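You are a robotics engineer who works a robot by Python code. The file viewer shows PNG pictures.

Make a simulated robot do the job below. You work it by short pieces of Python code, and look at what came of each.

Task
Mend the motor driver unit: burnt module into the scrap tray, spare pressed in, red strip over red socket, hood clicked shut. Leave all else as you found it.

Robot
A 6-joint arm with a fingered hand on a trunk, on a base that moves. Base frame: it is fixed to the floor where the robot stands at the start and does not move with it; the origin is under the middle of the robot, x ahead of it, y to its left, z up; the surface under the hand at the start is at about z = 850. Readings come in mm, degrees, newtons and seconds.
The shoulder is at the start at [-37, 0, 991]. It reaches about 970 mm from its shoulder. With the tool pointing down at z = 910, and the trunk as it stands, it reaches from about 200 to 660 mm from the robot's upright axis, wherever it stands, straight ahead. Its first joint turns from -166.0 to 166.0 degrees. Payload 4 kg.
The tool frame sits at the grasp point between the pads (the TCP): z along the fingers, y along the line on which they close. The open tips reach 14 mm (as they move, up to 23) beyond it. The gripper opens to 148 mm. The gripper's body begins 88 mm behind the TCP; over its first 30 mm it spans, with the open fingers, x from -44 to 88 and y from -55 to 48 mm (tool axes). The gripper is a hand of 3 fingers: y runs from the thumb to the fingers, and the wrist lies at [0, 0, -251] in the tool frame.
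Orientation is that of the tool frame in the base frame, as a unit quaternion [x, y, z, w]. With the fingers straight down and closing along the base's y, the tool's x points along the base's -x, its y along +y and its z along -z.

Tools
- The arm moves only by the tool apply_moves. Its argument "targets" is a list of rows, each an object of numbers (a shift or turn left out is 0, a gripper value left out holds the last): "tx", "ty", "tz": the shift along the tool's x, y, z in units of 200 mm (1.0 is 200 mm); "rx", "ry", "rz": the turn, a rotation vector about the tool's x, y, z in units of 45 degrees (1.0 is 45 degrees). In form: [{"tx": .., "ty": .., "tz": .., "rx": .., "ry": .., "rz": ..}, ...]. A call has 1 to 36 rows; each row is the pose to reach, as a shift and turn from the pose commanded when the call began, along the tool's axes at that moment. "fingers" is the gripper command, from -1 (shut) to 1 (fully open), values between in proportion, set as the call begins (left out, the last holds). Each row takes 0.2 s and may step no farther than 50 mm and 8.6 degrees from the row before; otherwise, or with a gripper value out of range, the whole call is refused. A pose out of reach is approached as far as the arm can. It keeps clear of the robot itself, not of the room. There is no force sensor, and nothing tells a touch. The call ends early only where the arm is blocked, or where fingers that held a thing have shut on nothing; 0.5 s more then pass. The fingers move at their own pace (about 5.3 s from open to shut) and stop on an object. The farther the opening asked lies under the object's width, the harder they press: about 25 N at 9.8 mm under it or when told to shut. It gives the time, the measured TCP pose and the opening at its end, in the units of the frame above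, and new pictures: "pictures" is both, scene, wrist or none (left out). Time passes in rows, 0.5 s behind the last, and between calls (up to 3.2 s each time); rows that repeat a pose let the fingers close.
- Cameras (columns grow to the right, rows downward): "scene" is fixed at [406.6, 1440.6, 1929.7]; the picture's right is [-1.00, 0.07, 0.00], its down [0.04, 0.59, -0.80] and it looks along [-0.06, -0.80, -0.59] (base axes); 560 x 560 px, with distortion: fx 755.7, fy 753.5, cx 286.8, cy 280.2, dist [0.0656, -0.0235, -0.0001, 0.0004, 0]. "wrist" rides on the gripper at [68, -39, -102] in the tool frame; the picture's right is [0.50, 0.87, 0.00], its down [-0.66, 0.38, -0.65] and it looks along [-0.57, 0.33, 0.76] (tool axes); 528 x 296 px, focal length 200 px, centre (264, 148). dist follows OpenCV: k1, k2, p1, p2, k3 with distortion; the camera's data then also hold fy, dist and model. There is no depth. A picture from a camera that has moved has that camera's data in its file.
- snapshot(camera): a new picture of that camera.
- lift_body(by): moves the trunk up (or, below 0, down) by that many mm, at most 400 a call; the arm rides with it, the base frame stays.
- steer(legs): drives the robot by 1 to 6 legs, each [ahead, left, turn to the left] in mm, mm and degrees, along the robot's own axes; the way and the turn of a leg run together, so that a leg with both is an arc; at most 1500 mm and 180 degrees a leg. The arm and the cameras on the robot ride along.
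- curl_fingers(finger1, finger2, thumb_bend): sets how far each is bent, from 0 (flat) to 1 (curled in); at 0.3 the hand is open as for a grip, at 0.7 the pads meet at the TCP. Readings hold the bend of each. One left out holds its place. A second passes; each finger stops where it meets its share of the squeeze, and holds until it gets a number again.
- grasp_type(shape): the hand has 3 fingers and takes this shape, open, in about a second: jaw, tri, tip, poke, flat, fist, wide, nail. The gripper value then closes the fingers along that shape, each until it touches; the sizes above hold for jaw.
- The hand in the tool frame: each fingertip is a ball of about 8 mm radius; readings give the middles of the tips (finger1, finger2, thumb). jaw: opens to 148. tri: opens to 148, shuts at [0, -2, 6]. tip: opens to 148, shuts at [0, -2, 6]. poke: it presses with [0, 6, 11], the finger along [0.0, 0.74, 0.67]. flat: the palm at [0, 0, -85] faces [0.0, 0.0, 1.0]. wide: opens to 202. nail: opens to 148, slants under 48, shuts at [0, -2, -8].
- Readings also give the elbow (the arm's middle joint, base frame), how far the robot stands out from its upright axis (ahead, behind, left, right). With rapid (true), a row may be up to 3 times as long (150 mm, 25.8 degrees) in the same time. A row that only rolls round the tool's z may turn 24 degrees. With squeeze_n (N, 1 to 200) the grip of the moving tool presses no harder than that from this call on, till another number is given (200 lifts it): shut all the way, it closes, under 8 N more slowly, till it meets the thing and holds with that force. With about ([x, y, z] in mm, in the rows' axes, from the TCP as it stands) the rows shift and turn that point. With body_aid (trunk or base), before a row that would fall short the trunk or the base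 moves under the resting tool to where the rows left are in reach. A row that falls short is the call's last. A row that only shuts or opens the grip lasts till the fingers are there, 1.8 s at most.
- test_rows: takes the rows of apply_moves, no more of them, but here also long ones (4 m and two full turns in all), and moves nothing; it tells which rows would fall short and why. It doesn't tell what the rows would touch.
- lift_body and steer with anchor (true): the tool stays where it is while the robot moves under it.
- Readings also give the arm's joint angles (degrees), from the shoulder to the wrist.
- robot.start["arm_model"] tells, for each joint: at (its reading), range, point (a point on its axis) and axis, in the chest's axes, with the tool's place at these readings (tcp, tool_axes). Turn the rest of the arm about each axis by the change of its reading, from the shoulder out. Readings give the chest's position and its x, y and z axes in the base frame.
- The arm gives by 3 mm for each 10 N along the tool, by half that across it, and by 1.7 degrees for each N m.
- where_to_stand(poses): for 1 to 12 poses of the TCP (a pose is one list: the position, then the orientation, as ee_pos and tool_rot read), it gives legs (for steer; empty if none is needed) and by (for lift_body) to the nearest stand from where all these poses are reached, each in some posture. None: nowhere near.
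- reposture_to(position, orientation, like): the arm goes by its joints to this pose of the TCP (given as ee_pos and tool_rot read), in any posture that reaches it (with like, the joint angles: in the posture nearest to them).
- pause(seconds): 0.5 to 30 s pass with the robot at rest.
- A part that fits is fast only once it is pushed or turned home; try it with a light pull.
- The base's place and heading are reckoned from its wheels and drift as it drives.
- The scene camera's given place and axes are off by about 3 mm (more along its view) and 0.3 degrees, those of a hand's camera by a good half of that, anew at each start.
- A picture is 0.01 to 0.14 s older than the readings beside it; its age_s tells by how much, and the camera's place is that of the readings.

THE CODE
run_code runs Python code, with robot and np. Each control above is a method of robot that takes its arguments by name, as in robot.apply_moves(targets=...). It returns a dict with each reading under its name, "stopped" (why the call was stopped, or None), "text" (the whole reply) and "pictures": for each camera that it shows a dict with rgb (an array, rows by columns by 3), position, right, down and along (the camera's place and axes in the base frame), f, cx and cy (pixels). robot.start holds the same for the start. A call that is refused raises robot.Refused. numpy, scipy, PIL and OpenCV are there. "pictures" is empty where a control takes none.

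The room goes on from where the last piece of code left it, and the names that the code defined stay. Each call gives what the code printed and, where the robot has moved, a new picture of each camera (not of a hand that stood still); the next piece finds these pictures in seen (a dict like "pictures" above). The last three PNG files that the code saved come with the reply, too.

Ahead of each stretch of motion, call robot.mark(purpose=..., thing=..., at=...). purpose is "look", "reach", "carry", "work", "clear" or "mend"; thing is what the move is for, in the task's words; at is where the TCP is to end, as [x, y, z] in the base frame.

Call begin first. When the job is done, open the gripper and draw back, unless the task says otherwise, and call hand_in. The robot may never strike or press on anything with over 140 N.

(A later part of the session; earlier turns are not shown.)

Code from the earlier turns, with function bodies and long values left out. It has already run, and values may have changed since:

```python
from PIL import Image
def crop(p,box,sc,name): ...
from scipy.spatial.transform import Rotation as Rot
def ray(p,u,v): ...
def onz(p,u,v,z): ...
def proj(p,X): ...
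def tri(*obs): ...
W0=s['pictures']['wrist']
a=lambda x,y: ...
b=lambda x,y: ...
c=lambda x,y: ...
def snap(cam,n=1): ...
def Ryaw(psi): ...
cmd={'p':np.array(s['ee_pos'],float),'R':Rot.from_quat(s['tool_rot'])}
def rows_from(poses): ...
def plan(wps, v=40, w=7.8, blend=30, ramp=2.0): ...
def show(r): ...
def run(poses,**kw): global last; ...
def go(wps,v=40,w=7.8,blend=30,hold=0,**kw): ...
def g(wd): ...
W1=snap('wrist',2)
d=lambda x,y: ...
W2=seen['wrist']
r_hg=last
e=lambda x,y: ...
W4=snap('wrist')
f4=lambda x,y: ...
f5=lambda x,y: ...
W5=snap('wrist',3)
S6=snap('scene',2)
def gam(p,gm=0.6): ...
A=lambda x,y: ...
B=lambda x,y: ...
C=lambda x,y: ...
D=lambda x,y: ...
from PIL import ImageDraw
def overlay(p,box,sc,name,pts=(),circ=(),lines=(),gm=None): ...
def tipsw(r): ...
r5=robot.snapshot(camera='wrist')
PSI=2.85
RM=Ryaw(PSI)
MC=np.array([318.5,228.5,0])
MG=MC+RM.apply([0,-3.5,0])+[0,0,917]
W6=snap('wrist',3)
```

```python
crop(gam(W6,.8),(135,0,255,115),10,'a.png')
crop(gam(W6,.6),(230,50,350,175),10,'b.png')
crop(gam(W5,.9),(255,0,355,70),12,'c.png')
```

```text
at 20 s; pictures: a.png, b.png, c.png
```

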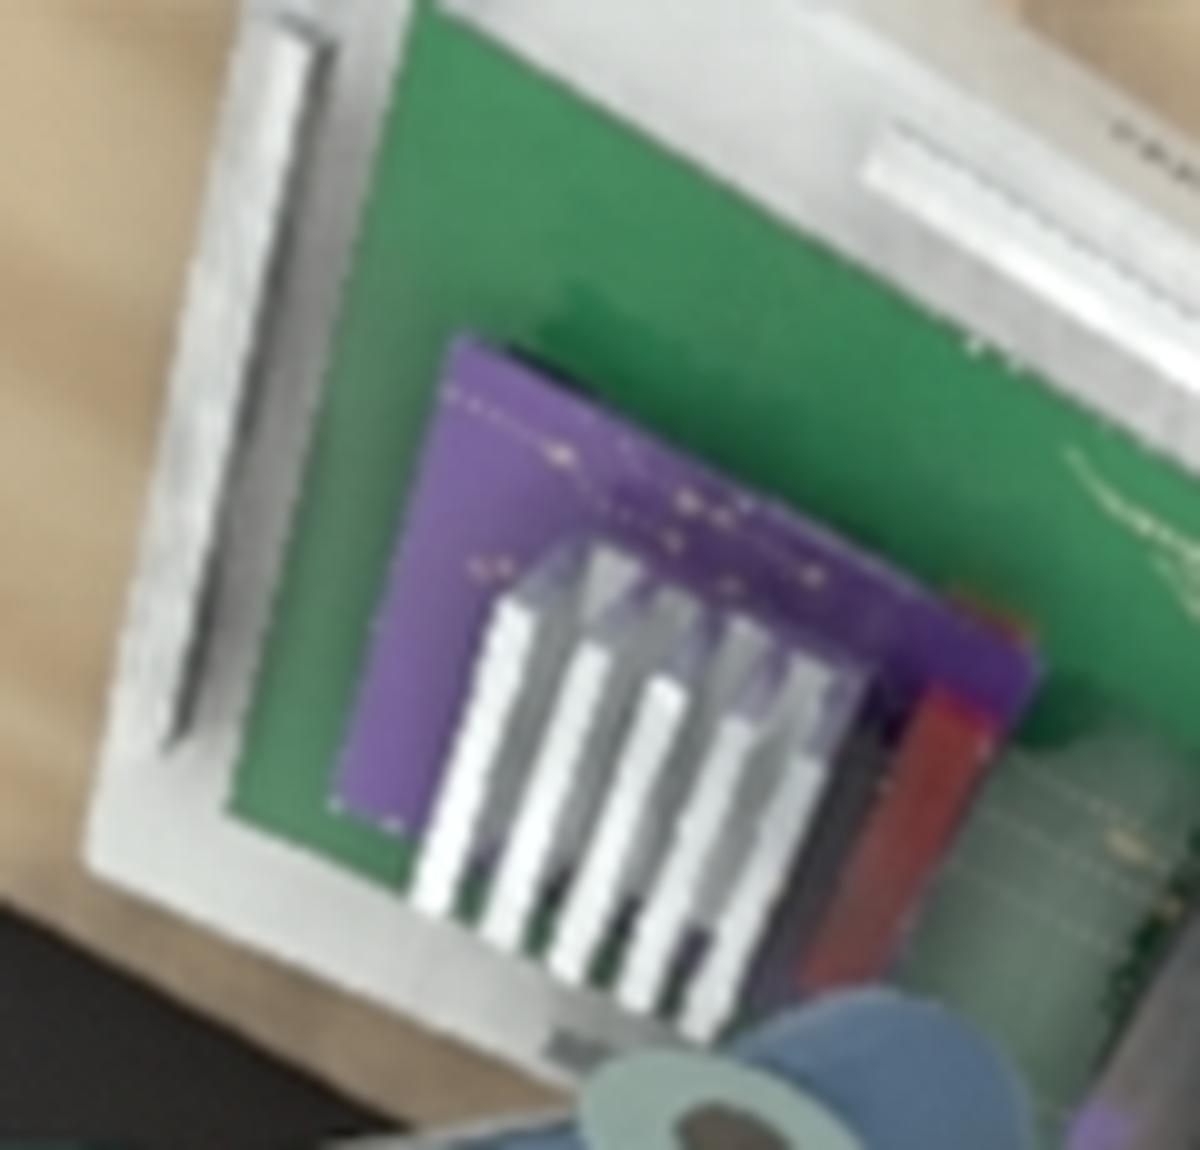

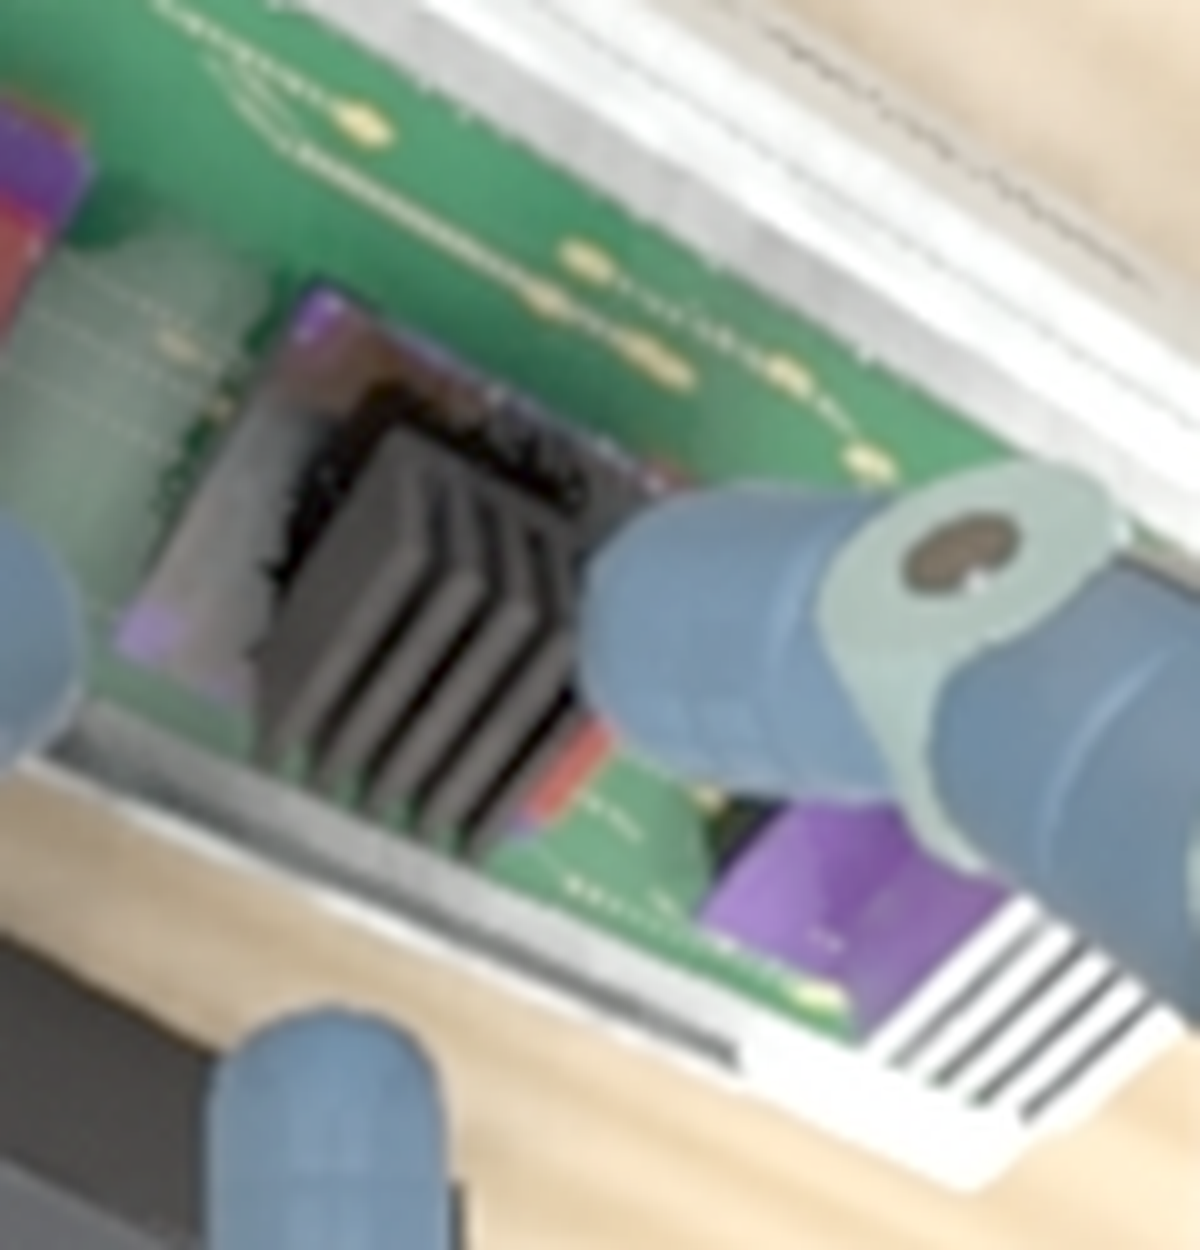

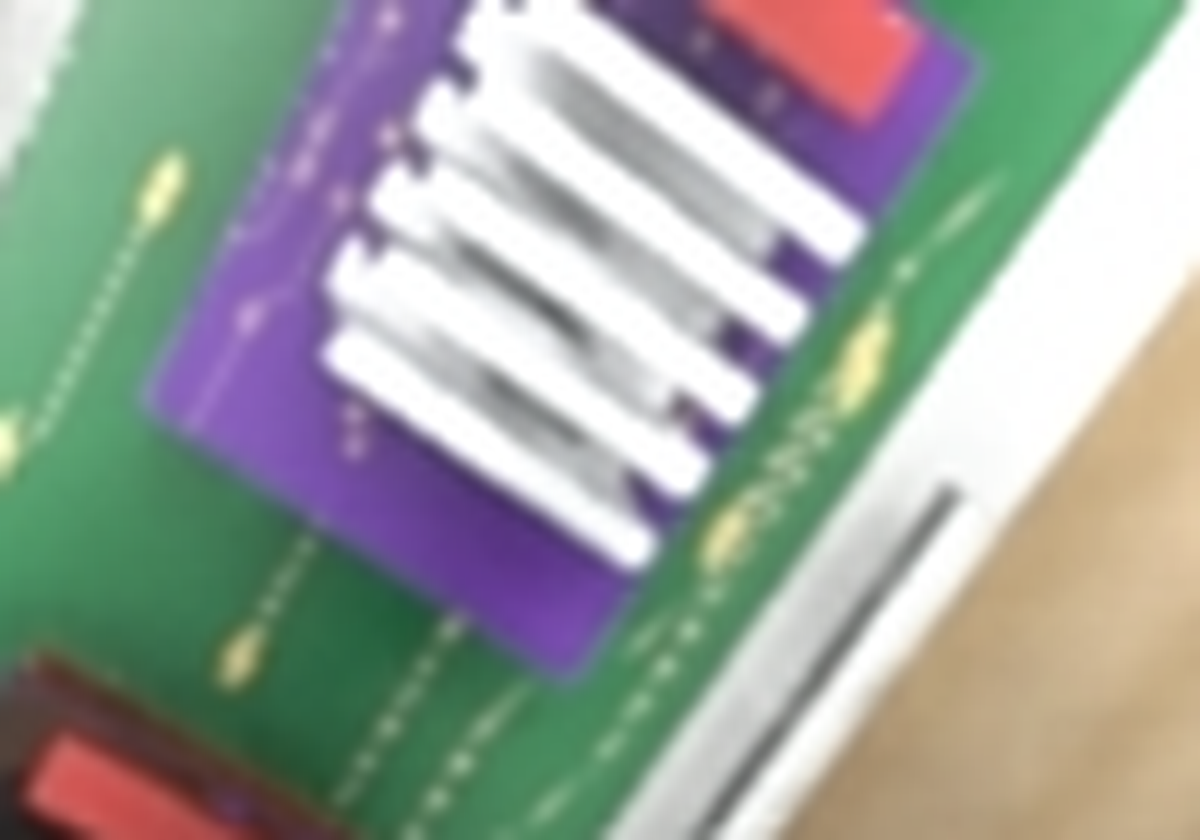

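```python
from scipy.optimize import least_squares
E_=lambda x,y:(W6,135+x/10,y/10)
F_=lambda x,y:(W6,230+x/10,50+y/10)
G_=lambda x,y:(W5,255+x/12,y/12)
views={id(W4):('W4',W4),id(W5):('W5',W5),id(W6):('W6',W6)}
obs=[ # (kind,module,sx,sy),picture point
(('pcb',0,-1,1),A(432,145)),(('pcb',0,1,1),A(910,428)),(('pcb',0,1,-1),A(570,920)),(('pcb',0,-1,-1),A(148,705)),
(('hs',0,-1,1),A(425,452)),(('hs',0,1,1),A(748,634)),
(('st',0,-1,1),A(492,218)),(('st',0,1,1),A(842,428)),(('st',0,1,-1),A(785,505)),(('st',0,-1,-1),A(443,305)),
(('hs',-1,-1,1),B(392,445)),(('hs',-1,1,1),B(715,583)),(('hs',-1,1,-1),B(572,795)),(('hs',-1,-1,-1),B(280,668)),
(('pcb',-1,1,1),B(870,358)),(('pcb',-1,1,1),C(243,308)),(('pcb',-1,1,-1),C(340,938)),(('st',-1,1,-1),C(55,392)),(('st',-1,1,1),C(38,290)),
(('gr',0,1,-1),B(712,778)),(('gr',0,1,-1),C(715,1032)),(('gr',0,1,-1),E_(222,815)),(('gr',0,-1,-1),E_(416,-3)),
(('base',0,1,-1),B(778,892)),(('base',0,1,-1),C(912,1172)),(('base',0,1,-1),E_(80,868)),(('base',0,1,1),F_(968,1195)),
(('pcb',-1,-1,-1),E_(455,332)),(('pcb',-1,1,-1),E_(328,808)),(('pcb',-1,-1,1),E_(1045,660)),
(('hs',-1,-1,-1),E_(500,590)),(('hs',-1,1,-1),E_(408,908)),(('hs',-1,1,1),E_(712,1047)),(('hs',-1,-1,1),E_(826,766)),
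(('pcb',0,-1,-1),F_(315,283)),(('pcb',0,1,-1),F_(110,650)),(('pcb',1,1,-1),F_(692,922)),
(('pcb',1,-1,-1),G_(140,405)),(('pcb',1,1,-1),G_(568,688)),(('pcb',1,1,1),G_(985,62)),
(('hs',1,-1,-1),G_(320,360)),(('hs',1,1,-1),G_(637,576)),(('hs',1,1,1),G_(868,232)),(('st',1,1,-1),G_(864,130)),(('st',1,1,1),G_(928,38)),
(('via',0),B(972,218)),(('via',0),C(512,190)),
(('via',1),A(42,572)),(('via',1),F_(365,122)),(('via',2),A(168,320)),(('via',2),F_(585,260)),
(('via',3),A(298,40)),(('via',3),F_(788,374)),(('via',4),D(577,204)),(('via',4),F_(868,461)),(('via',5),A(220,360)),(('via',5),F_(547,300)),
]
P0=dict(ux=318.5,uy=228.5,psi=2.85,pitch=56,pa=17,pb=20.5,pz=902,ha=11,hb=10,hz=920,sa=12,s0=13,s1=18,sz=906.5,ga=29,gb=86,gz=890.5,ba=41,bb=97,bz=888)
def upoint(q,k):
    if k[0]=='via': return np.array([q['v%dx'%k[1]],q['v%dy'%k[1]],q['gz']])
    t,m,sx,sy=k;o=m*q['pitch']
    if t=='pcb': return np.array([sx*q['pa'],o+sy*q['pb'],q['pz']])
    if t=='hs': return np.array([sx*q['ha'],o+sy*q['hb'],q['hz']])
    if t=='st': return np.array([sx*q['sa'],o+(q['s1'] if sy>0 else q['s0']),q['sz']])
    if t=='gr': return np.array([sx*q['ga'],sy*q['gb'],q['gz']])
    if t=='base': return np.array([sx*q['ba'],sy*q['bb'],q['bz']])
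def u2w(q,X): return Rot.from_euler('z',q['psi'],degrees=True).apply(X)+[q['ux'],q['uy'],0]
def adj(p,d6):
    M=np.c_[p['right'],p['down'],p['along']];M2=M@Rot.from_rotvec(d6[3:],degrees=True).as_matrix()
    o=dict(p);o.update(position=p['position']+M@d6[:3],right=M2[:,0],down=M2[:,1],along=M2[:,2]);return o
def bundle(obs):
    q0=dict(P0)
    for k,o in obs:
        if k[0]=='via' and 'v%dx'%k[1] not in q0:
            X=Rot.from_euler('z',-2.85,degrees=True).apply(onz(*o,890.5)-MC);q0['v%dx'%k[1]],q0['v%dy'%k[1]]=X[:2]
    ks=list(q0);vs=list(views);n=len(ks)
    def un(x): return dict(zip(ks,x)),x[n:n+6],{v:x[n+6+6*i:n+12+6*i] for i,v in enumerate(vs)}
    def res(x):
        q,m,dv=un(x);cams={v:adj(views[v][1],m+dv[v]) for v in vs}
        r=[(proj(cams[id(o[0])],u2w(q,upoint(q,k)))[0]-o[1:])/0.4 for k,o in obs]
        return np.concatenate(r+[m/([1.7]*3+[.17]*3)]+[dv[v]/([.6]*3+[.12]*3) for v in vs])
    so=least_squares(res,np.r_[[q0[k] for k in ks],np.zeros(6+6*len(vs))],loss='soft_l1')
    q,m,dv=un(so.x);rr=so.fun[:2*len(obs)].reshape(-1,2)*.4
    print({k:round(float(v),2) for k,v in q.items()});print('mount',m.round(2).tolist());print({views[v][0]:dv[v].round(2).tolist() for v in vs});print('rms',rr.std(),[(obs[i][0],rr[i].round(1).tolist()) for i in np.argsort(-np.abs(rr).max(1))[:4]])
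    return q,m,dv
Q,MNT,DV=bundle(obs)
```

```text
{'ux': 316.93, 'uy': 232.44, 'psi': 2.97, 'pitch': 57.47, 'pa': 16.93, 'pb': 20.06, 'pz': 903.9, 'ha': 11.12, 'hb': 10.15, 'hz': 921.78, 'sa': 12.01, 's0': 13.84, 's1': 19.09, 'sz': 908.06, 'ga': 29.56, 'gb': 87.03, 'gz': 891.74, 'ba': 41.41, 'bb': 96.83, 'bz': 889.32, 'v0x': 21.06, 'v0y': -30.98, 'v1x': -25.18, 'v1y': -20.78, 'v2x': -24.84, 'v2y': -1.1, 'v3x': -25.22, 'v3y': 17.99, 'v4x': -22.65, 'v4y': 28.6, 'v5x': -20.81, 'v5y': -1.82}
mount [-0.38, -1.34, -1.09, 0.3, 0.1, -0.02]
{'W4': [-0.32, 0.41, 0.03, 0.01, 0.01, -0.04], 'W5': [0.43, -0.48, -0.17, 0.05, 0.11, -0.05], 'W6': [-0.11, -0.1, 0.01, 0.02, -0.05, 0.1]}
rms 0.29255165172131214 [(('hs', 0, 1, 1), [1.1, 0.5]), (('pcb', -1, 1, -1), [0.1, -1.0]), (('pcb', 0, 1, -1), [0.8, 0.3]), (('pcb', 0, -1, -1), [-0.8, -0.4])]
at 20 s; pictures: none, as the robot has not moved
```

```python
PSI=2.95;RM=Ryaw(PSI)
MC=np.array([Q['ux'],Q['uy'],0])
MG=MC+RM.apply([0,-3.5,0])+[0,0,918.5]
robot.mark(purpose='reach',thing='burnt module',at=MG.tolist())
off=np.array([-.7,-.6,0])
r=run([(MG+off+[0,0,z],RM) for z in(21,16,10,5,1.5,0)])
r7=last;W7=snap('wrist',3)
def box(q,t,m): return [u2w(q,upoint(q,(t,m,sx,sy))) for sx,sy in[(-1,-1),(1,-1),(1,1),(-1,1),(-1,-1)]]
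def ulines(q,ms=(-1,0,1)): return [(box(q,t,m),'yellow') for t in('pcb','hs','st') for m in ms]+[(box(q,'gr',0),'red'),(box(q,'base',0),'red')]
overlay(adj(W7,MNT),(120,10,380,200),5,'a.png',lines=ulines(Q),gm=.7,circ=[(t,8) for t in tipsw(last)])
print(tipsw(last)-MC)
```

```text
stopped None t 21.1 pos [317.5, 228.9, 918.3] cmd [316.4 228.3 918.5] rot(zyx) [2.63, -0.23, 0.11] w 38.8 bend [0.59, 0.6, 0.59]
  tips [[23.5, 14.2, 5.7], [-22.6, 13.5, 6.7], [-0.2, -27.0, 6.4]] joints [-36.3, 3.6, 0.0, 114.0, -8.6, 53.2, -51.8] base [-1.8, 1.4, -0.3] chest [-65.6, -0.7, 996.0]
[[-23.5   9.6 912.5]
 [ 22.5  11.  911.7]
 [  2.  -30.5 911.8]]
at 21 s; pictures: scene, wrist, a.png
```

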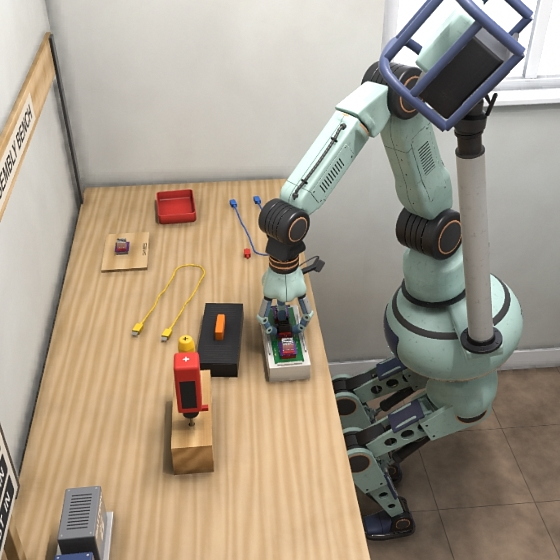

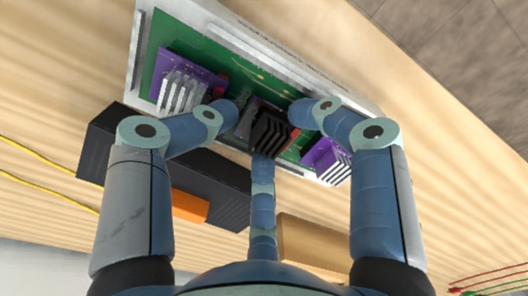

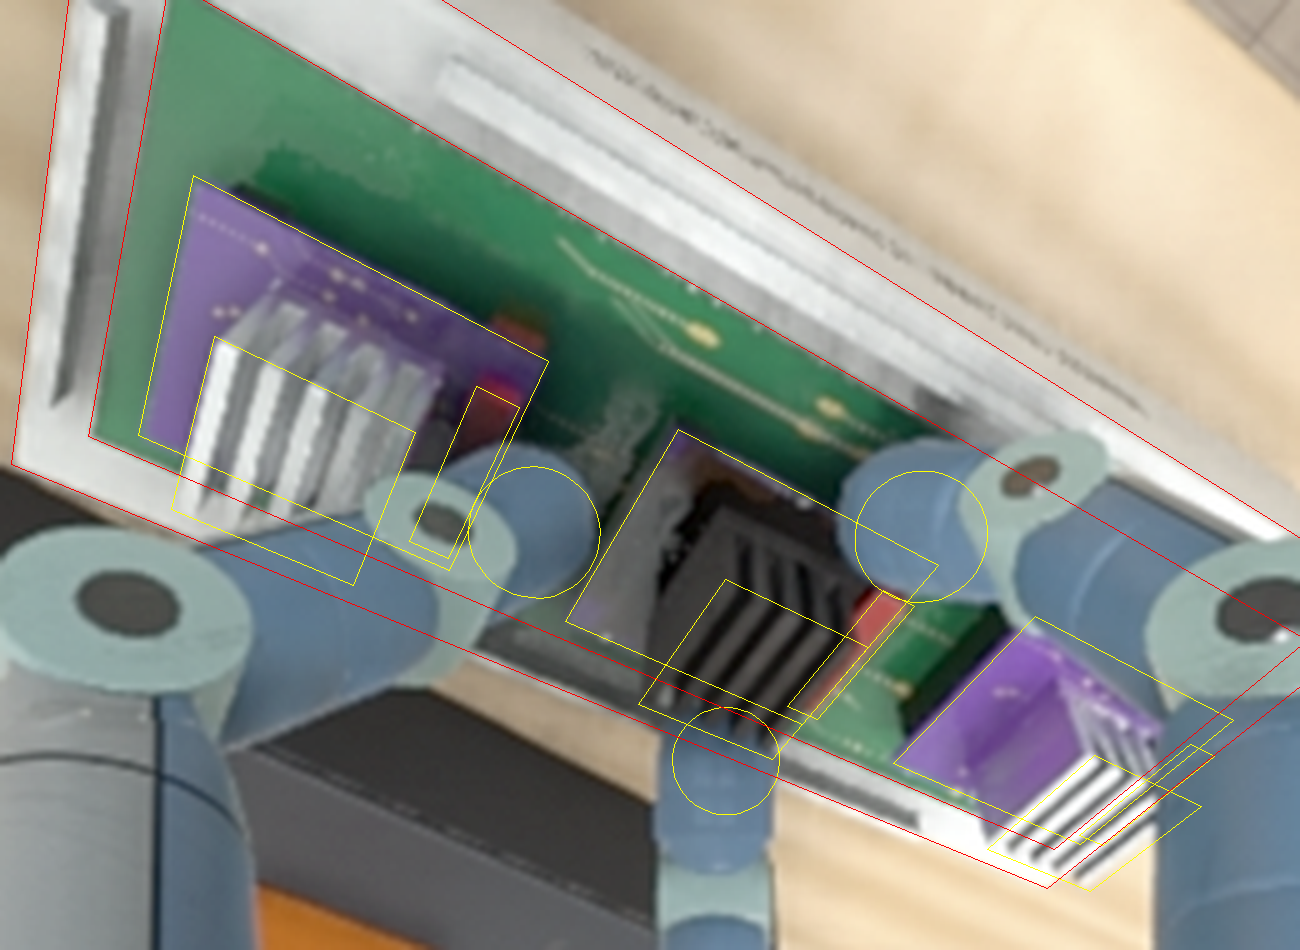

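```python
r=run([(cmd['p'],cmd['R'])],fingers=-1)
r8=last;W8=snap('wrist',3)
overlay(adj(W8,MNT),(190,60,350,190),8,'a.png',lines=ulines(Q,(0,)),gm=.6)
print(tipsw(last)-MC)
crop(seen['scene'],(250,280,320,370),11,'b.png')
```

```text
stopped None t 23.2 pos [318.5, 227.7, 920.3] cmd [316.4 228.3 918.5] rot(zyx) [2.63, -0.35, 0.11] w 17.4 bend [0.61, 0.67, 0.67]
  tips [[22.1, 9.6, 6.3], [-14.2, 5.6, 5.2], [-0.4, -13.2, 6.3]] joints [-36.2, 3.5, 0.0, 113.9, -8.7, 53.4, -51.9] base [-1.8, 1.3, -0.3] chest [-65.5, -1.2, 996.0]
[[-20.9   3.8 913.9]
 [ 15.5   1.5 915.2]
 [  2.6 -17.9 914. ]]
at 23 s; pictures: scene, wrist, a.png, b.png
```

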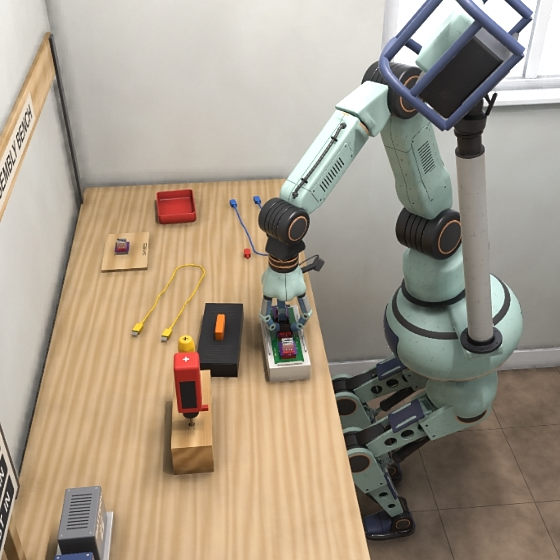

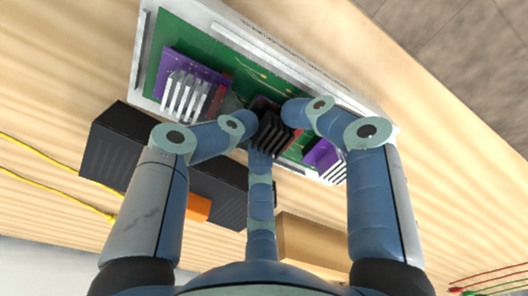

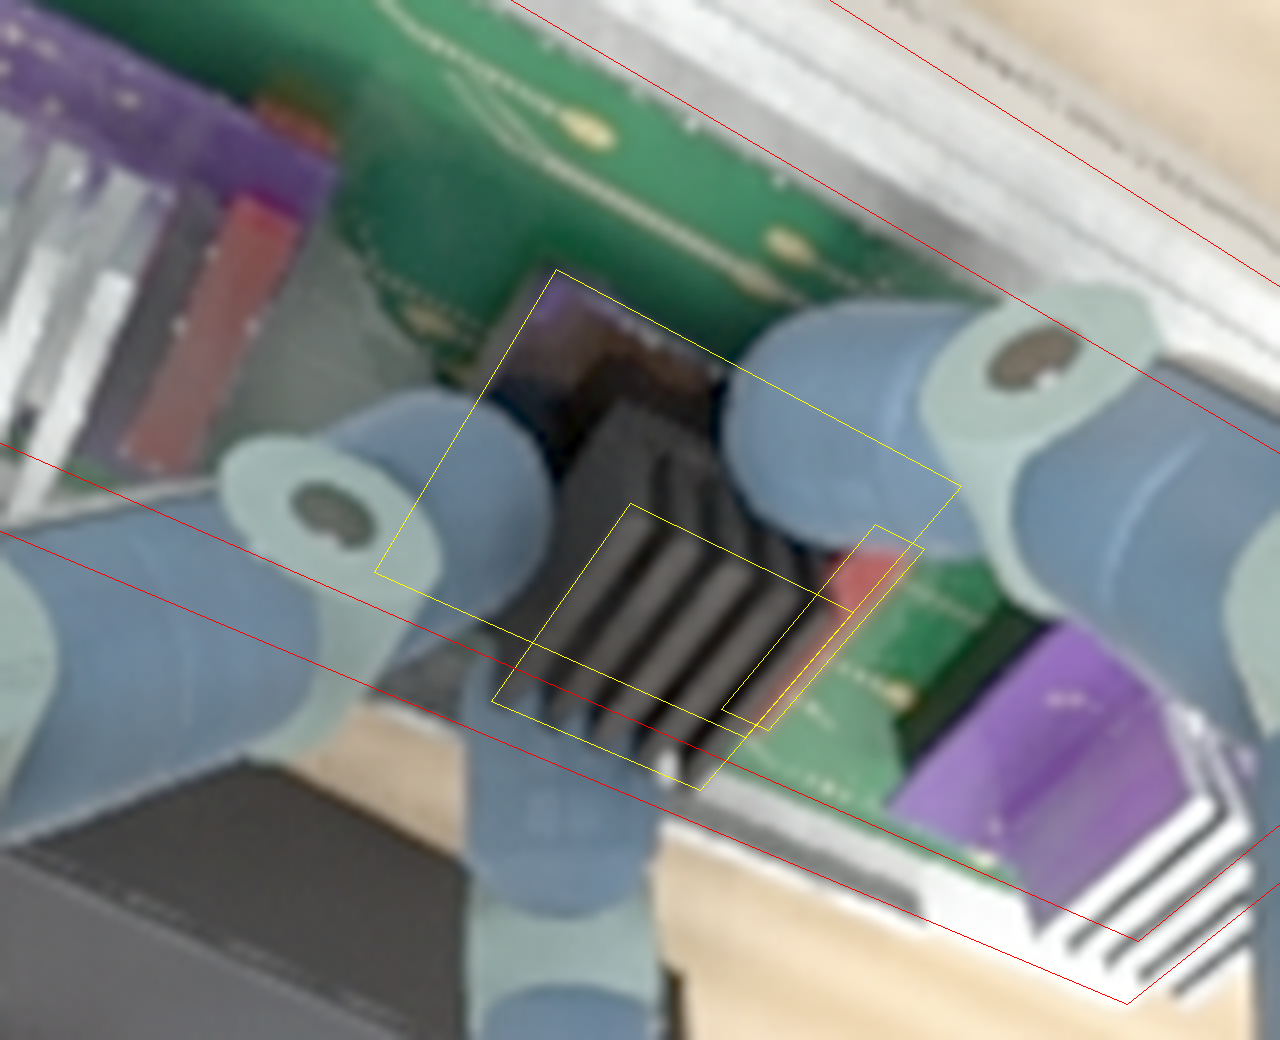

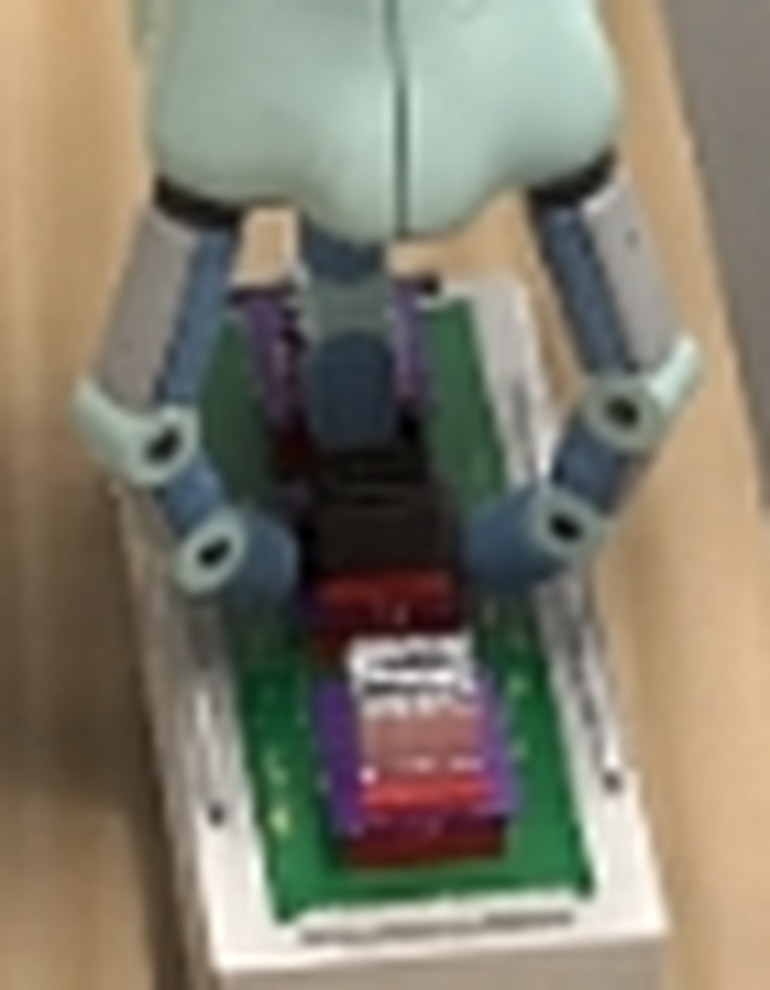

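```python
p0=cmd['p'].copy()
robot.mark(purpose='work',thing='burnt module',at=(p0+[0,0,30]).tolist())
r=run([(p0+[0,0,z],RM) for z in(2,4,6,8,10,13,16,20,25,30)])
r9=last;W9=snap('wrist',3)
overlay(adj(W9,MNT),(190,60,350,190),8,'a.png',lines=ulines(Q,(-1,)),gm=.6)
crop(seen['scene'],(250,280,320,370),11,'b.png')
```

```text
stopped None t 25.6 pos [317.1, 229.4, 948.9] cmd [316.4 228.3 948.5] rot(zyx) [2.63, -0.23, 0.22] w 16.5 bend [0.64, 0.68, 0.68]
  tips [[18.6, 7.2, 4.8], [-13.7, 3.6, 4.6], [0.5, -9.2, 4.2]] joints [-37.0, 1.4, 0.0, 111.4, -8.2, 58.0, -52.0] base [-1.8, 1.4, -0.3] chest [-65.6, -0.7, 996.0]
at 26 s; pictures: scene, wrist, a.png, b.png
```

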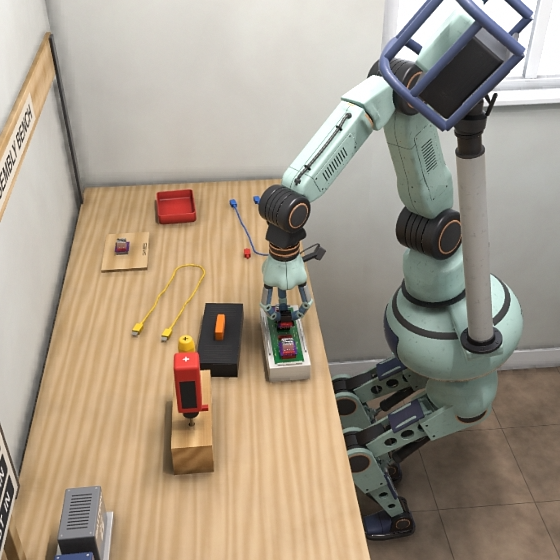

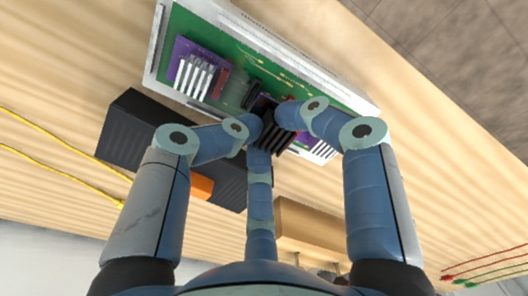

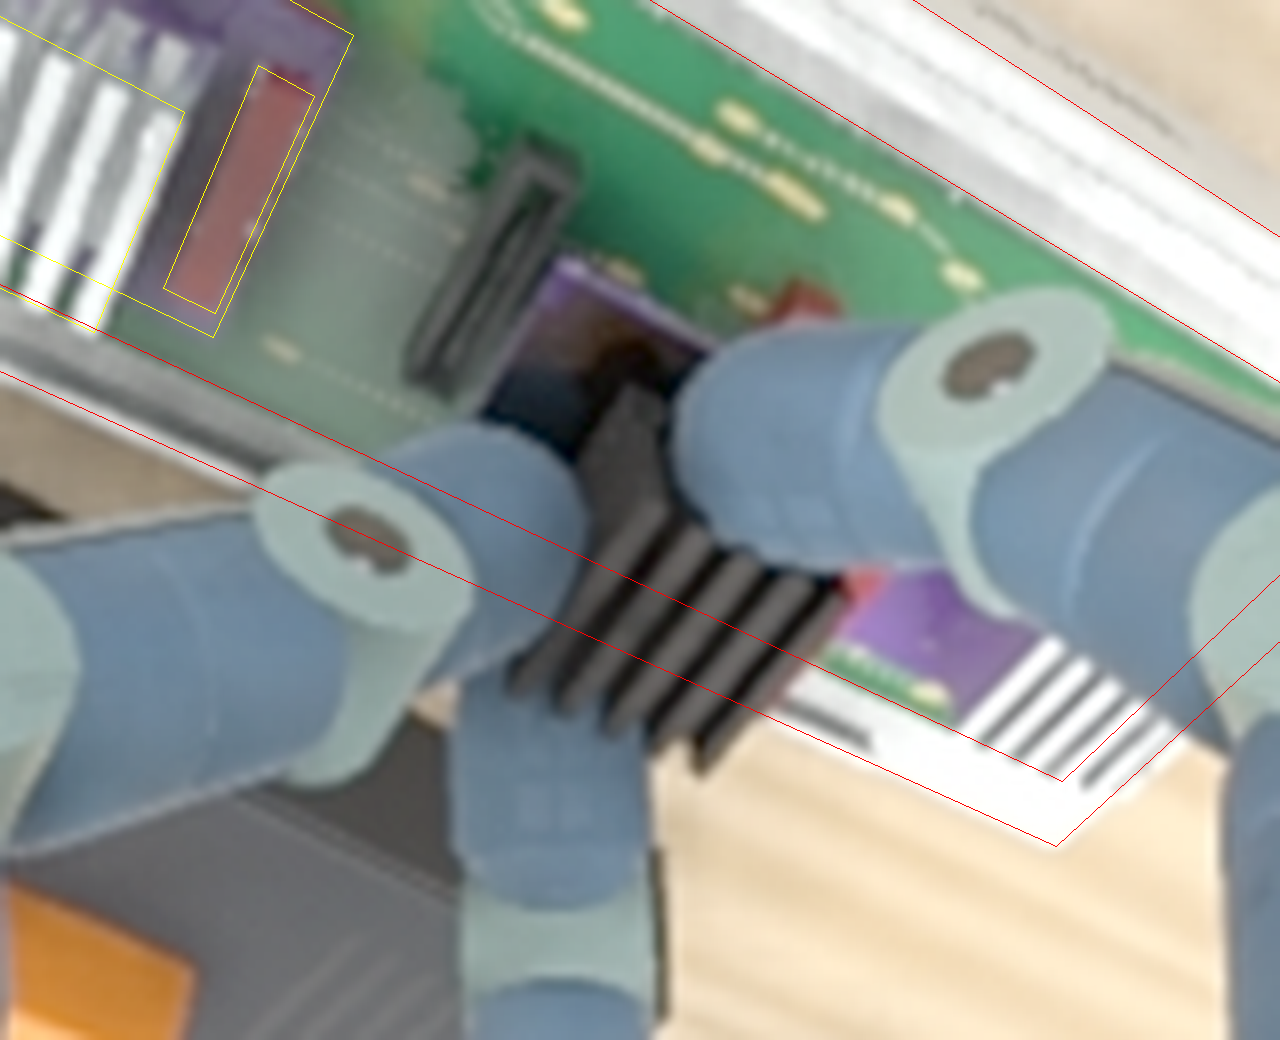

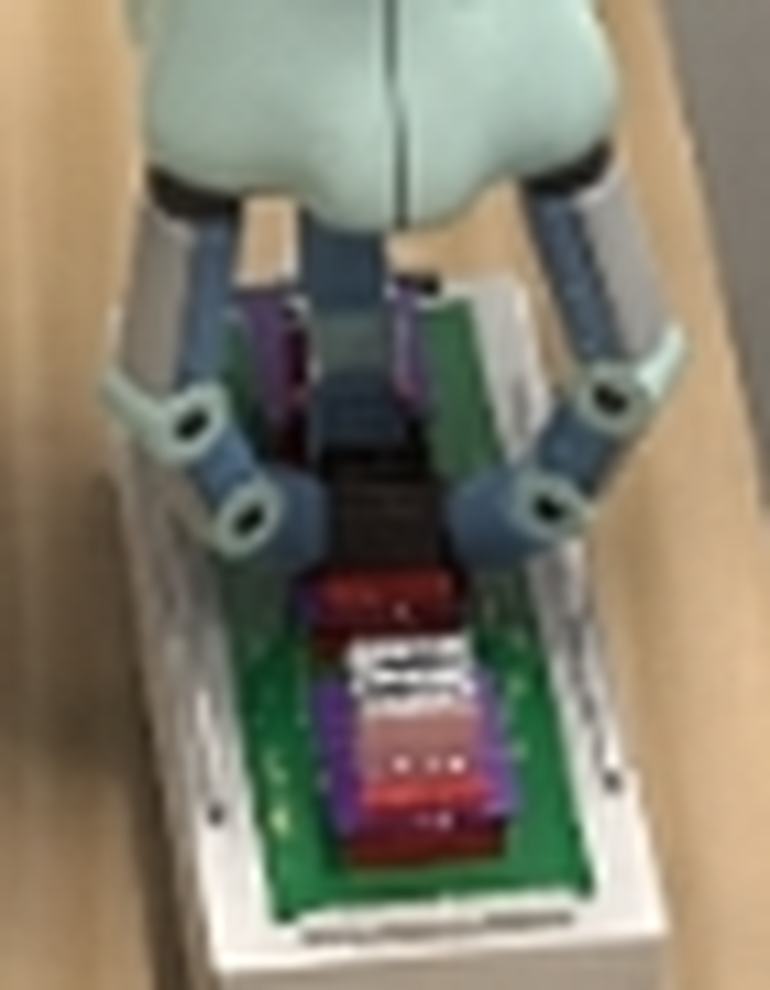

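```python
crop(W0,(220,0,400,110),7,'a.png')
S9=snap('scene',2)
crop(gam(S9,.7),(300,270,560,560),4,'b.png')
crop(gam(W1,.6),(0,0,200,140),6,'c.png')
for q in[(600,0),(950,228),(1140,345),(1310,460)]: print('edge',onz(*c(*q),851))
for q in[(680,0),(945,180),(640,0),(715,52),(780,95),(890,168)]: print('2nd',[onz(*c(*q),z).round(0).tolist() for z in(800,700,500,100,0)])
qq=RM.as_quat().tolist()
print(robot.where_to_stand(poses=[[697,-150,885,*qq],[697,-150,930,*qq],[572,-350,900,*qq],[572,-350,950,*qq],[317,229,918,*qq]]))
for mv in[(40,-100),(60,-60),(70,-120),(80,-60),(100,-60)]:
    sh=np.array([*mv,0.])
    print(mv,robot.test_rows(targets=rows_from([(np.array(p)-sh,RM) for p in[(572,-350,960),(572,-350,895),(640,-250,945),(697,-150,925),(697,-150,882),(317,229,950),(317,229,910)]]))['text'][:260])
```

```text
edge [227.  373.3 851. ]
edge [221.8 604.  851. ]
edge [213.9 796.6 851. ]
edge [ 209.8 1062.9  851. ]
2nd [[211.0, 408.0, 800.0], [216.0, 415.0, 700.0], [226.0, 428.0, 500.0], [246.0, 455.0, 100.0], [250.0, 461.0, 0.0]]
2nd [[205.0, 612.0, 800.0], [209.0, 679.0, 700.0], [215.0, 814.0, 500.0], [228.0, 1083.0, 100.0], [231.0, 1151.0, 0.0]]
2nd [[222.0, 390.0, 800.0], [230.0, 391.0, 700.0], [246.0, 393.0, 500.0], [279.0, 397.0, 100.0], [287.0, 398.0, 0.0]]
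2nd [[222.0, 438.0, 800.0], [230.0, 454.0, 700.0], [246.0, 485.0, 500.0], [278.0, 547.0, 100.0], [286.0, 562.0, 0.0]]
2nd [[220.0, 484.0, 800.0], [228.0, 514.0, 700.0], [243.0, 572.0, 500.0], [274.0, 689.0, 100.0], [282.0, 719.0, 0.0]]
2nd [[218.0, 574.0, 800.0], [225.0, 630.0, 700.0], [239.0, 743.0, 500.0], [267.0, 967.0, 100.0], [274.0, 1023.0, 0.0]]
{'stopped': None, 'text': 'legs: [[150.0, -75.0, 0.0]]\nby: 100.0', 'legs': [[150.0, -75.0, 0.0]], 'by': 100.0, 'pictures': {}}
(40, -100) every row is in reach
fingertips at the last pose, as now bent (base frame): [[258.0, 335.0, 906.0], [290.0, 334.0, 905.0], [278.0, 320.0, 906.0]]
(60, -60) every row is in reach
fingertips at the last pose, as now bent (base frame): [[238.0, 295.0, 906.0], [270.0, 294.0, 905.0], [258.0, 280.0, 906.0]]
(70, -120) every row is in reach
fingertips at the last pose, as now bent (base frame): [[228.0, 355.0, 906.0], [260.0, 354.0, 905.0], [248.0, 340.0, 906.0]]
(80, -60) every row is in reach
fingertips at the last pose, as now bent (base frame): [[218.0, 295.0, 906.0], [250.0, 294.0, 905.0], [238.0, 280.0, 906.0]]
(100, -60) every row is in reach
fingertips at the last pose, as now bent (base frame): [[198.0, 295.0, 906.0], [230.0, 294.0, 905.0], [218.0, 280.0, 906.0]]
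at 26 s; pictures: scene, wrist, a.png, b.png, c.png
```

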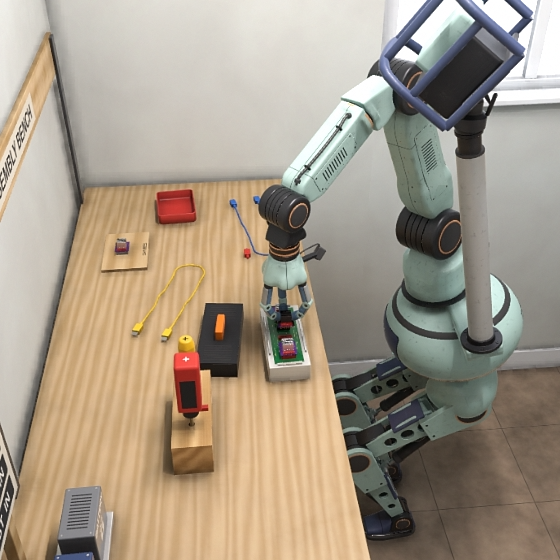

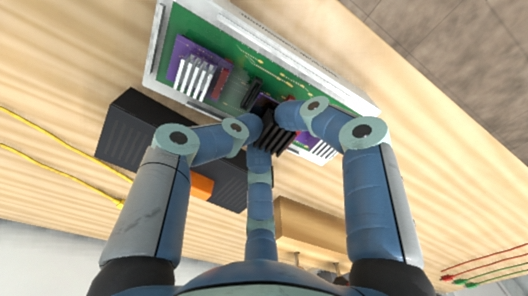

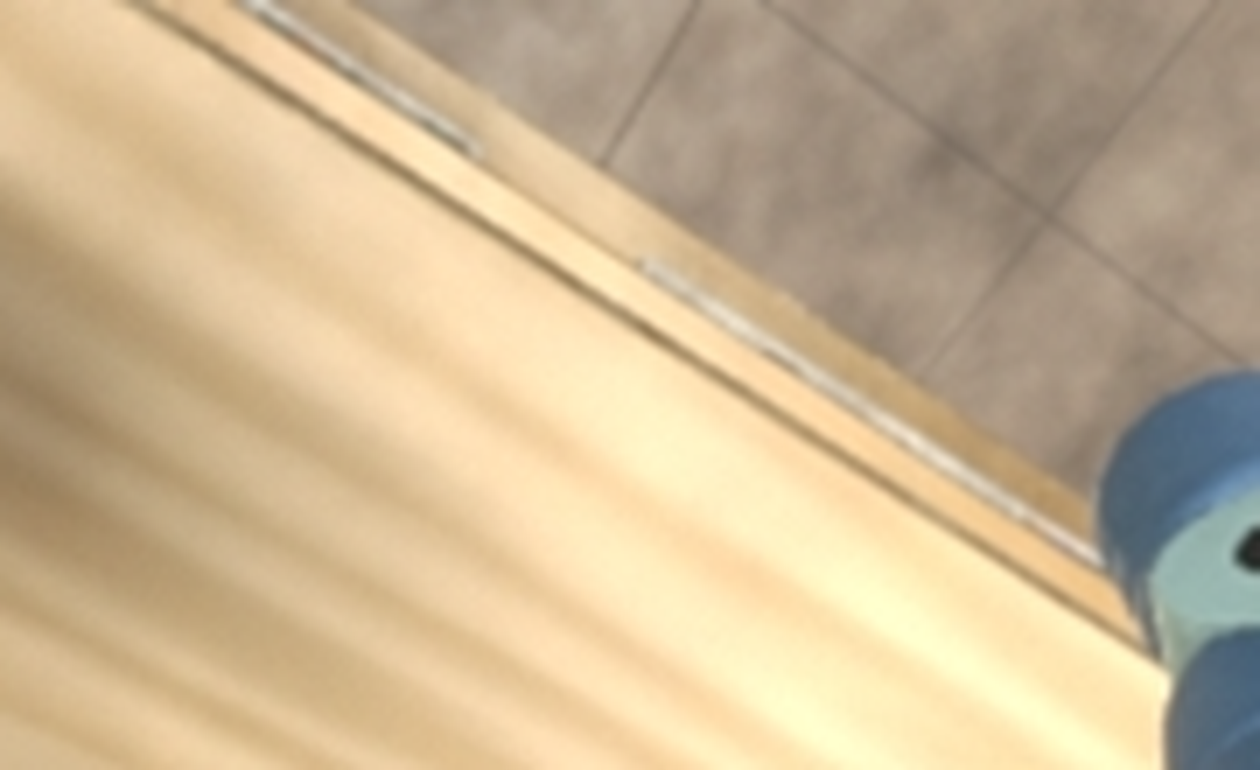

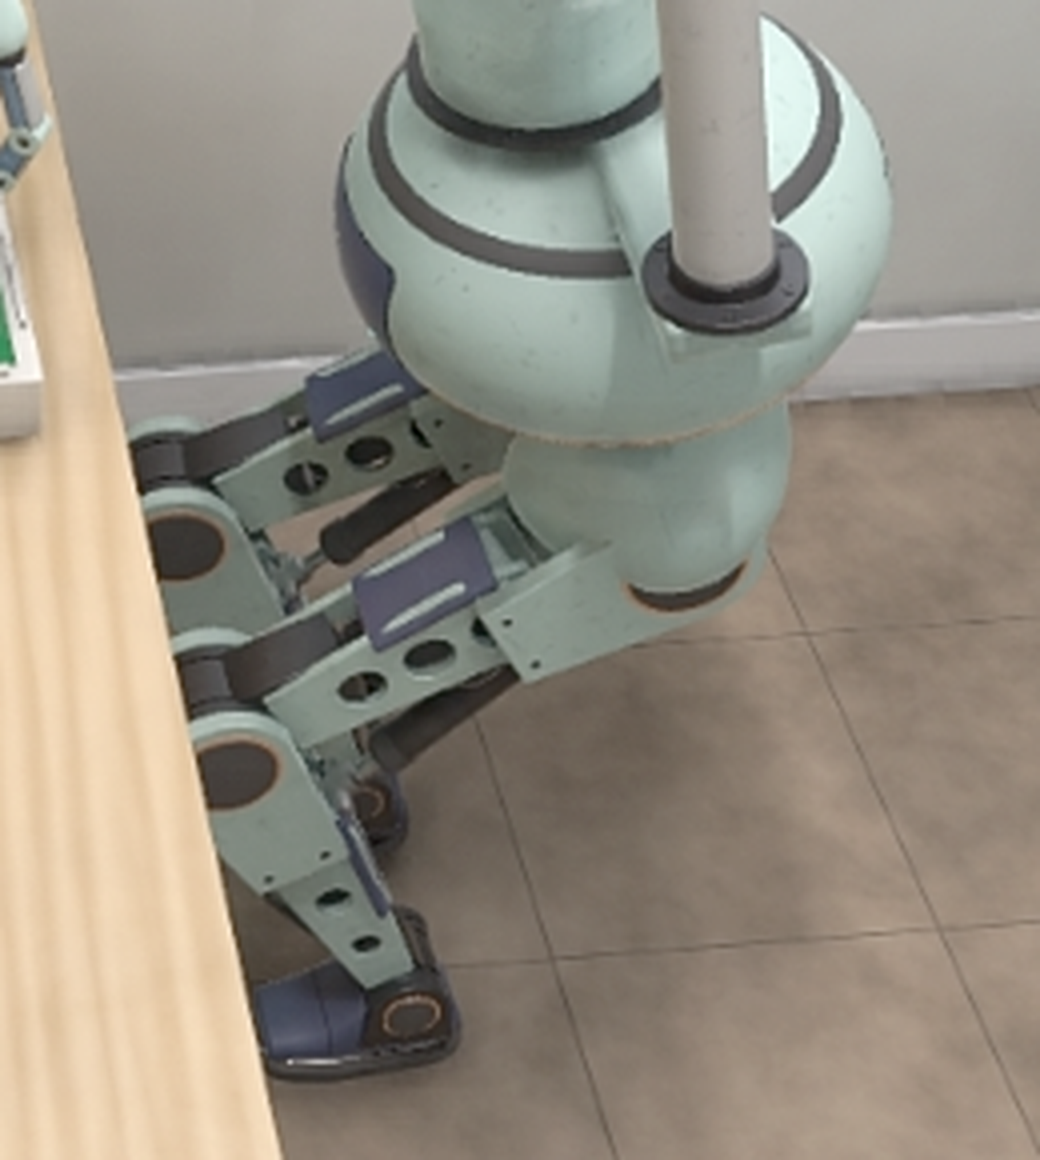

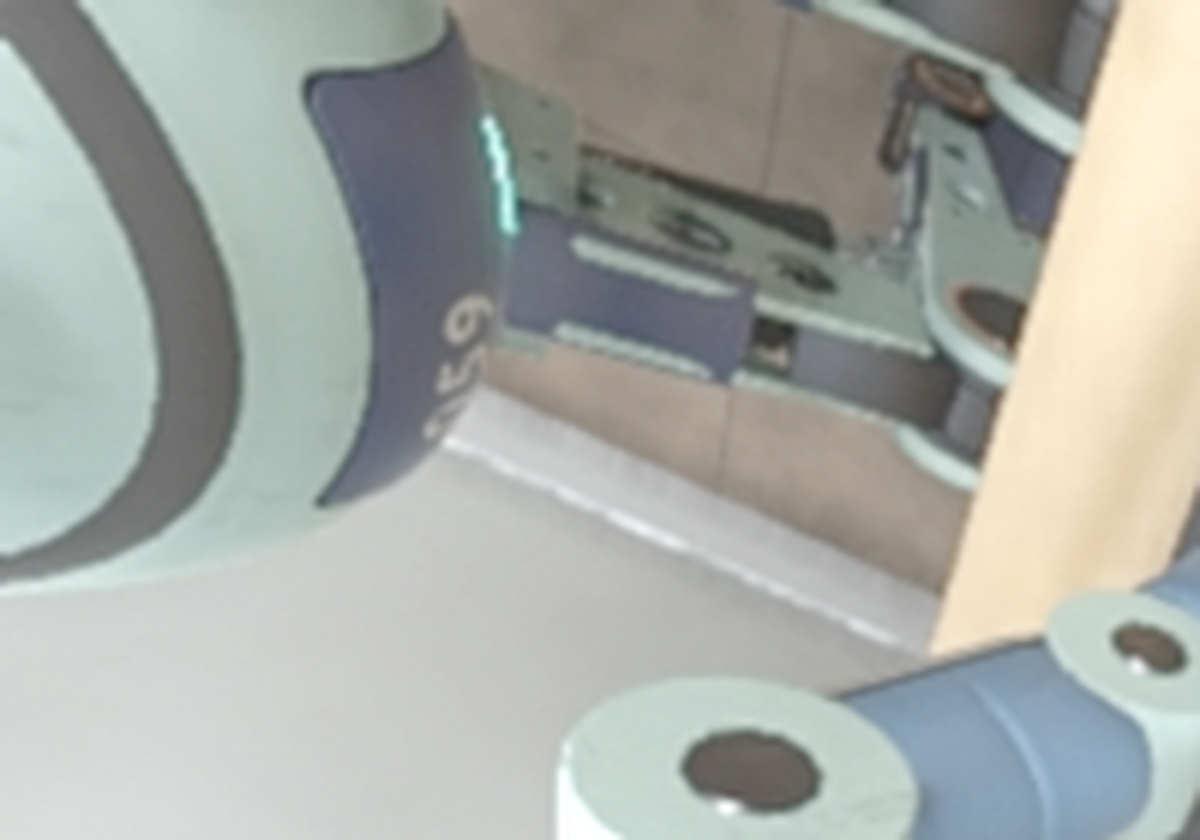

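```python
bb=lambda x,y:(S9,300+x/4,270+y/4)
def ony(p,u,v,y):
    o,d_=ray(p,u,v);return o+d_*(y-o[1])/d_[1]
print('right knee inner',tri(bb(178,543),(adj(W1,MNT),1003/6,320/6)))
print('right ankle inner',tri(bb(362,800),(adj(W1,MNT),948/6,85/6)))
for y in(130,150,170):
    print(y,'knee',ony(*bb(232,768),y),'knee rim back',ony(*bb(298,765),y),'ankle',ony(*bb(411,1015),y),'hip',ony(*bb(685,560),y),'toe',ony(*bb(255,1050),y))
print('belly',ony(*bb(335,230),0),ony(*bb(890,200),0))
aa=lambda x,y:(adj(W0,MNT),220+x/7,y/7)
print('floor line',onz(*aa(350,0),0),onz(*aa(1090,498),0))
for z in(750,700,650,600): print(z,[onz(*aa(*q),z).round(0).tolist() for q in[(250,2),(482,150),(642,263),(1100,558)]])
print('table edge',onz(*aa(115,0),851),onz(*aa(1160,665),851))
print(last['text'])
for mv in[(0,0),(0,-150),(20,-150),(30,-120),(40,-120),(50,-120)]:
    sh=np.array([*mv,0.])
    print(mv,robot.test_rows(targets=rows_from([(np.array(p)-sh,RM) for p in[(572,-350,950),(572,-350,895),(640,-250,945),(697,-150,925),(697,-150,882)]]))['text'][:130])
```

```text
right knee inner (array([128.8, -43.5, 383.8]), [8.2, 8.2])
right ankle inner (array([-20.7, -48.4,  88.8]), [2.8, 2.8])
130 knee [122.6 130.  347.7] knee rim back [ 78.6 130.  347.1] ankle [-21.4 130.   69.9] hip [-155.5  130.   524. ] toe [ 89.3 130.   39.4]
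150 knee [126.9 150.  371.9] knee rim back [ 83.6 150.  371.3] ankle [-14.9 150.   98.2] hip [-147.   150.   545.4] toe [ 94.1 150.   68.2]
170 knee [131.3 170.  396. ] knee rim back [ 88.6 170.  395.4] ankle [ -8.4 170.  126.6] hip [-138.4  170.   566.9] toe [ 99.  170.   97.1]
belly [ 57.1   0.  699.7] [-296.     0.   703.9]
floor line [247.8 450.3   0. ] [ 225.6 1131.6    0. ]
750 [[223.0, 388.0, 750.0], [221.0, 449.0, 750.0], [220.0, 496.0, 750.0], [214.0, 654.0, 750.0]]
700 [[227.0, 389.0, 700.0], [224.0, 457.0, 700.0], [224.0, 511.0, 700.0], [217.0, 689.0, 700.0]]
650 [[231.0, 389.0, 650.0], [228.0, 465.0, 650.0], [227.0, 525.0, 650.0], [220.0, 724.0, 650.0]]
600 [[235.0, 389.0, 600.0], [231.0, 474.0, 600.0], [231.0, 540.0, 600.0], [222.0, 759.0, 600.0]]
table edge [226.3 368.1 851. ] [218.5 614.6 851. ]
time: 25.6
ee_pos: [317.1, 229.4, 948.9]
tool_rot: [-0.023, 1.0, 0.002, 0.002]
gripper_width: 16.5
shape: jaw
bend: [0.64, 0.68, 0.68]
fingertips: [[18.6, 7.2, 4.8], [-13.7, 3.6, 4.6], [0.5, -9.2, 4.2]]
joint angles: [-37.0, 1.4, 0.0, 111.4, -8.2, 58.0, -52.0]
elbow: [74.7, 27.9, 1346.8]
joints allow a turn about the tool's z of: [220.0, -120.0]
trunk travel left (down, up): [-140.0, 177.0]
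robot x, y, heading: [-1.8, 1.4, -0.3]
stands out: [374.0, 316.0, 353.0, 260.0]
chest position: [-65.6, -0.7, 996.0]
chest axes: [[0.9798, 0.0, -0.1997], [0.0, 1.0, 0.0], [0.1997, 0.0, 0.9798]]
(0, 0) would fall short: row 1, 3, 4, 5 (row 1: the arm is stretched; short by 13.0 mm and 0.0 degrees; no clear posture reaches the last
(0, -150) would fall short: row 4, 5 (row 4: the arm is stretched; short by 83.0 mm and 0.0 degrees; the last pose is in reach with the trun
(20, -150) would fall short: row 4, 5 (row 4: the arm is stretched; short by 28.0 mm and 0.0 degrees; the last pose is in reach with the trun
(30, -120) would fall short: row 4 (row 4: the arm is stretched; short by 6.0 mm and 0.0 degrees; another posture of the arm reaches the last
(40, -120) every row is in reach
fingertips at the last pose, as now bent (base frame): [[638.0, -24.0, 878.0], [670.0, -25.0, 877.0], [658.0
(50, -120) every row is in reach
fingertips at the last pose, as now bent (base frame): [[628.0, -24.0, 878.0], [660.0, -25.0, 877.0], [648.0
at 26 s; pictures: scene, wrist
```

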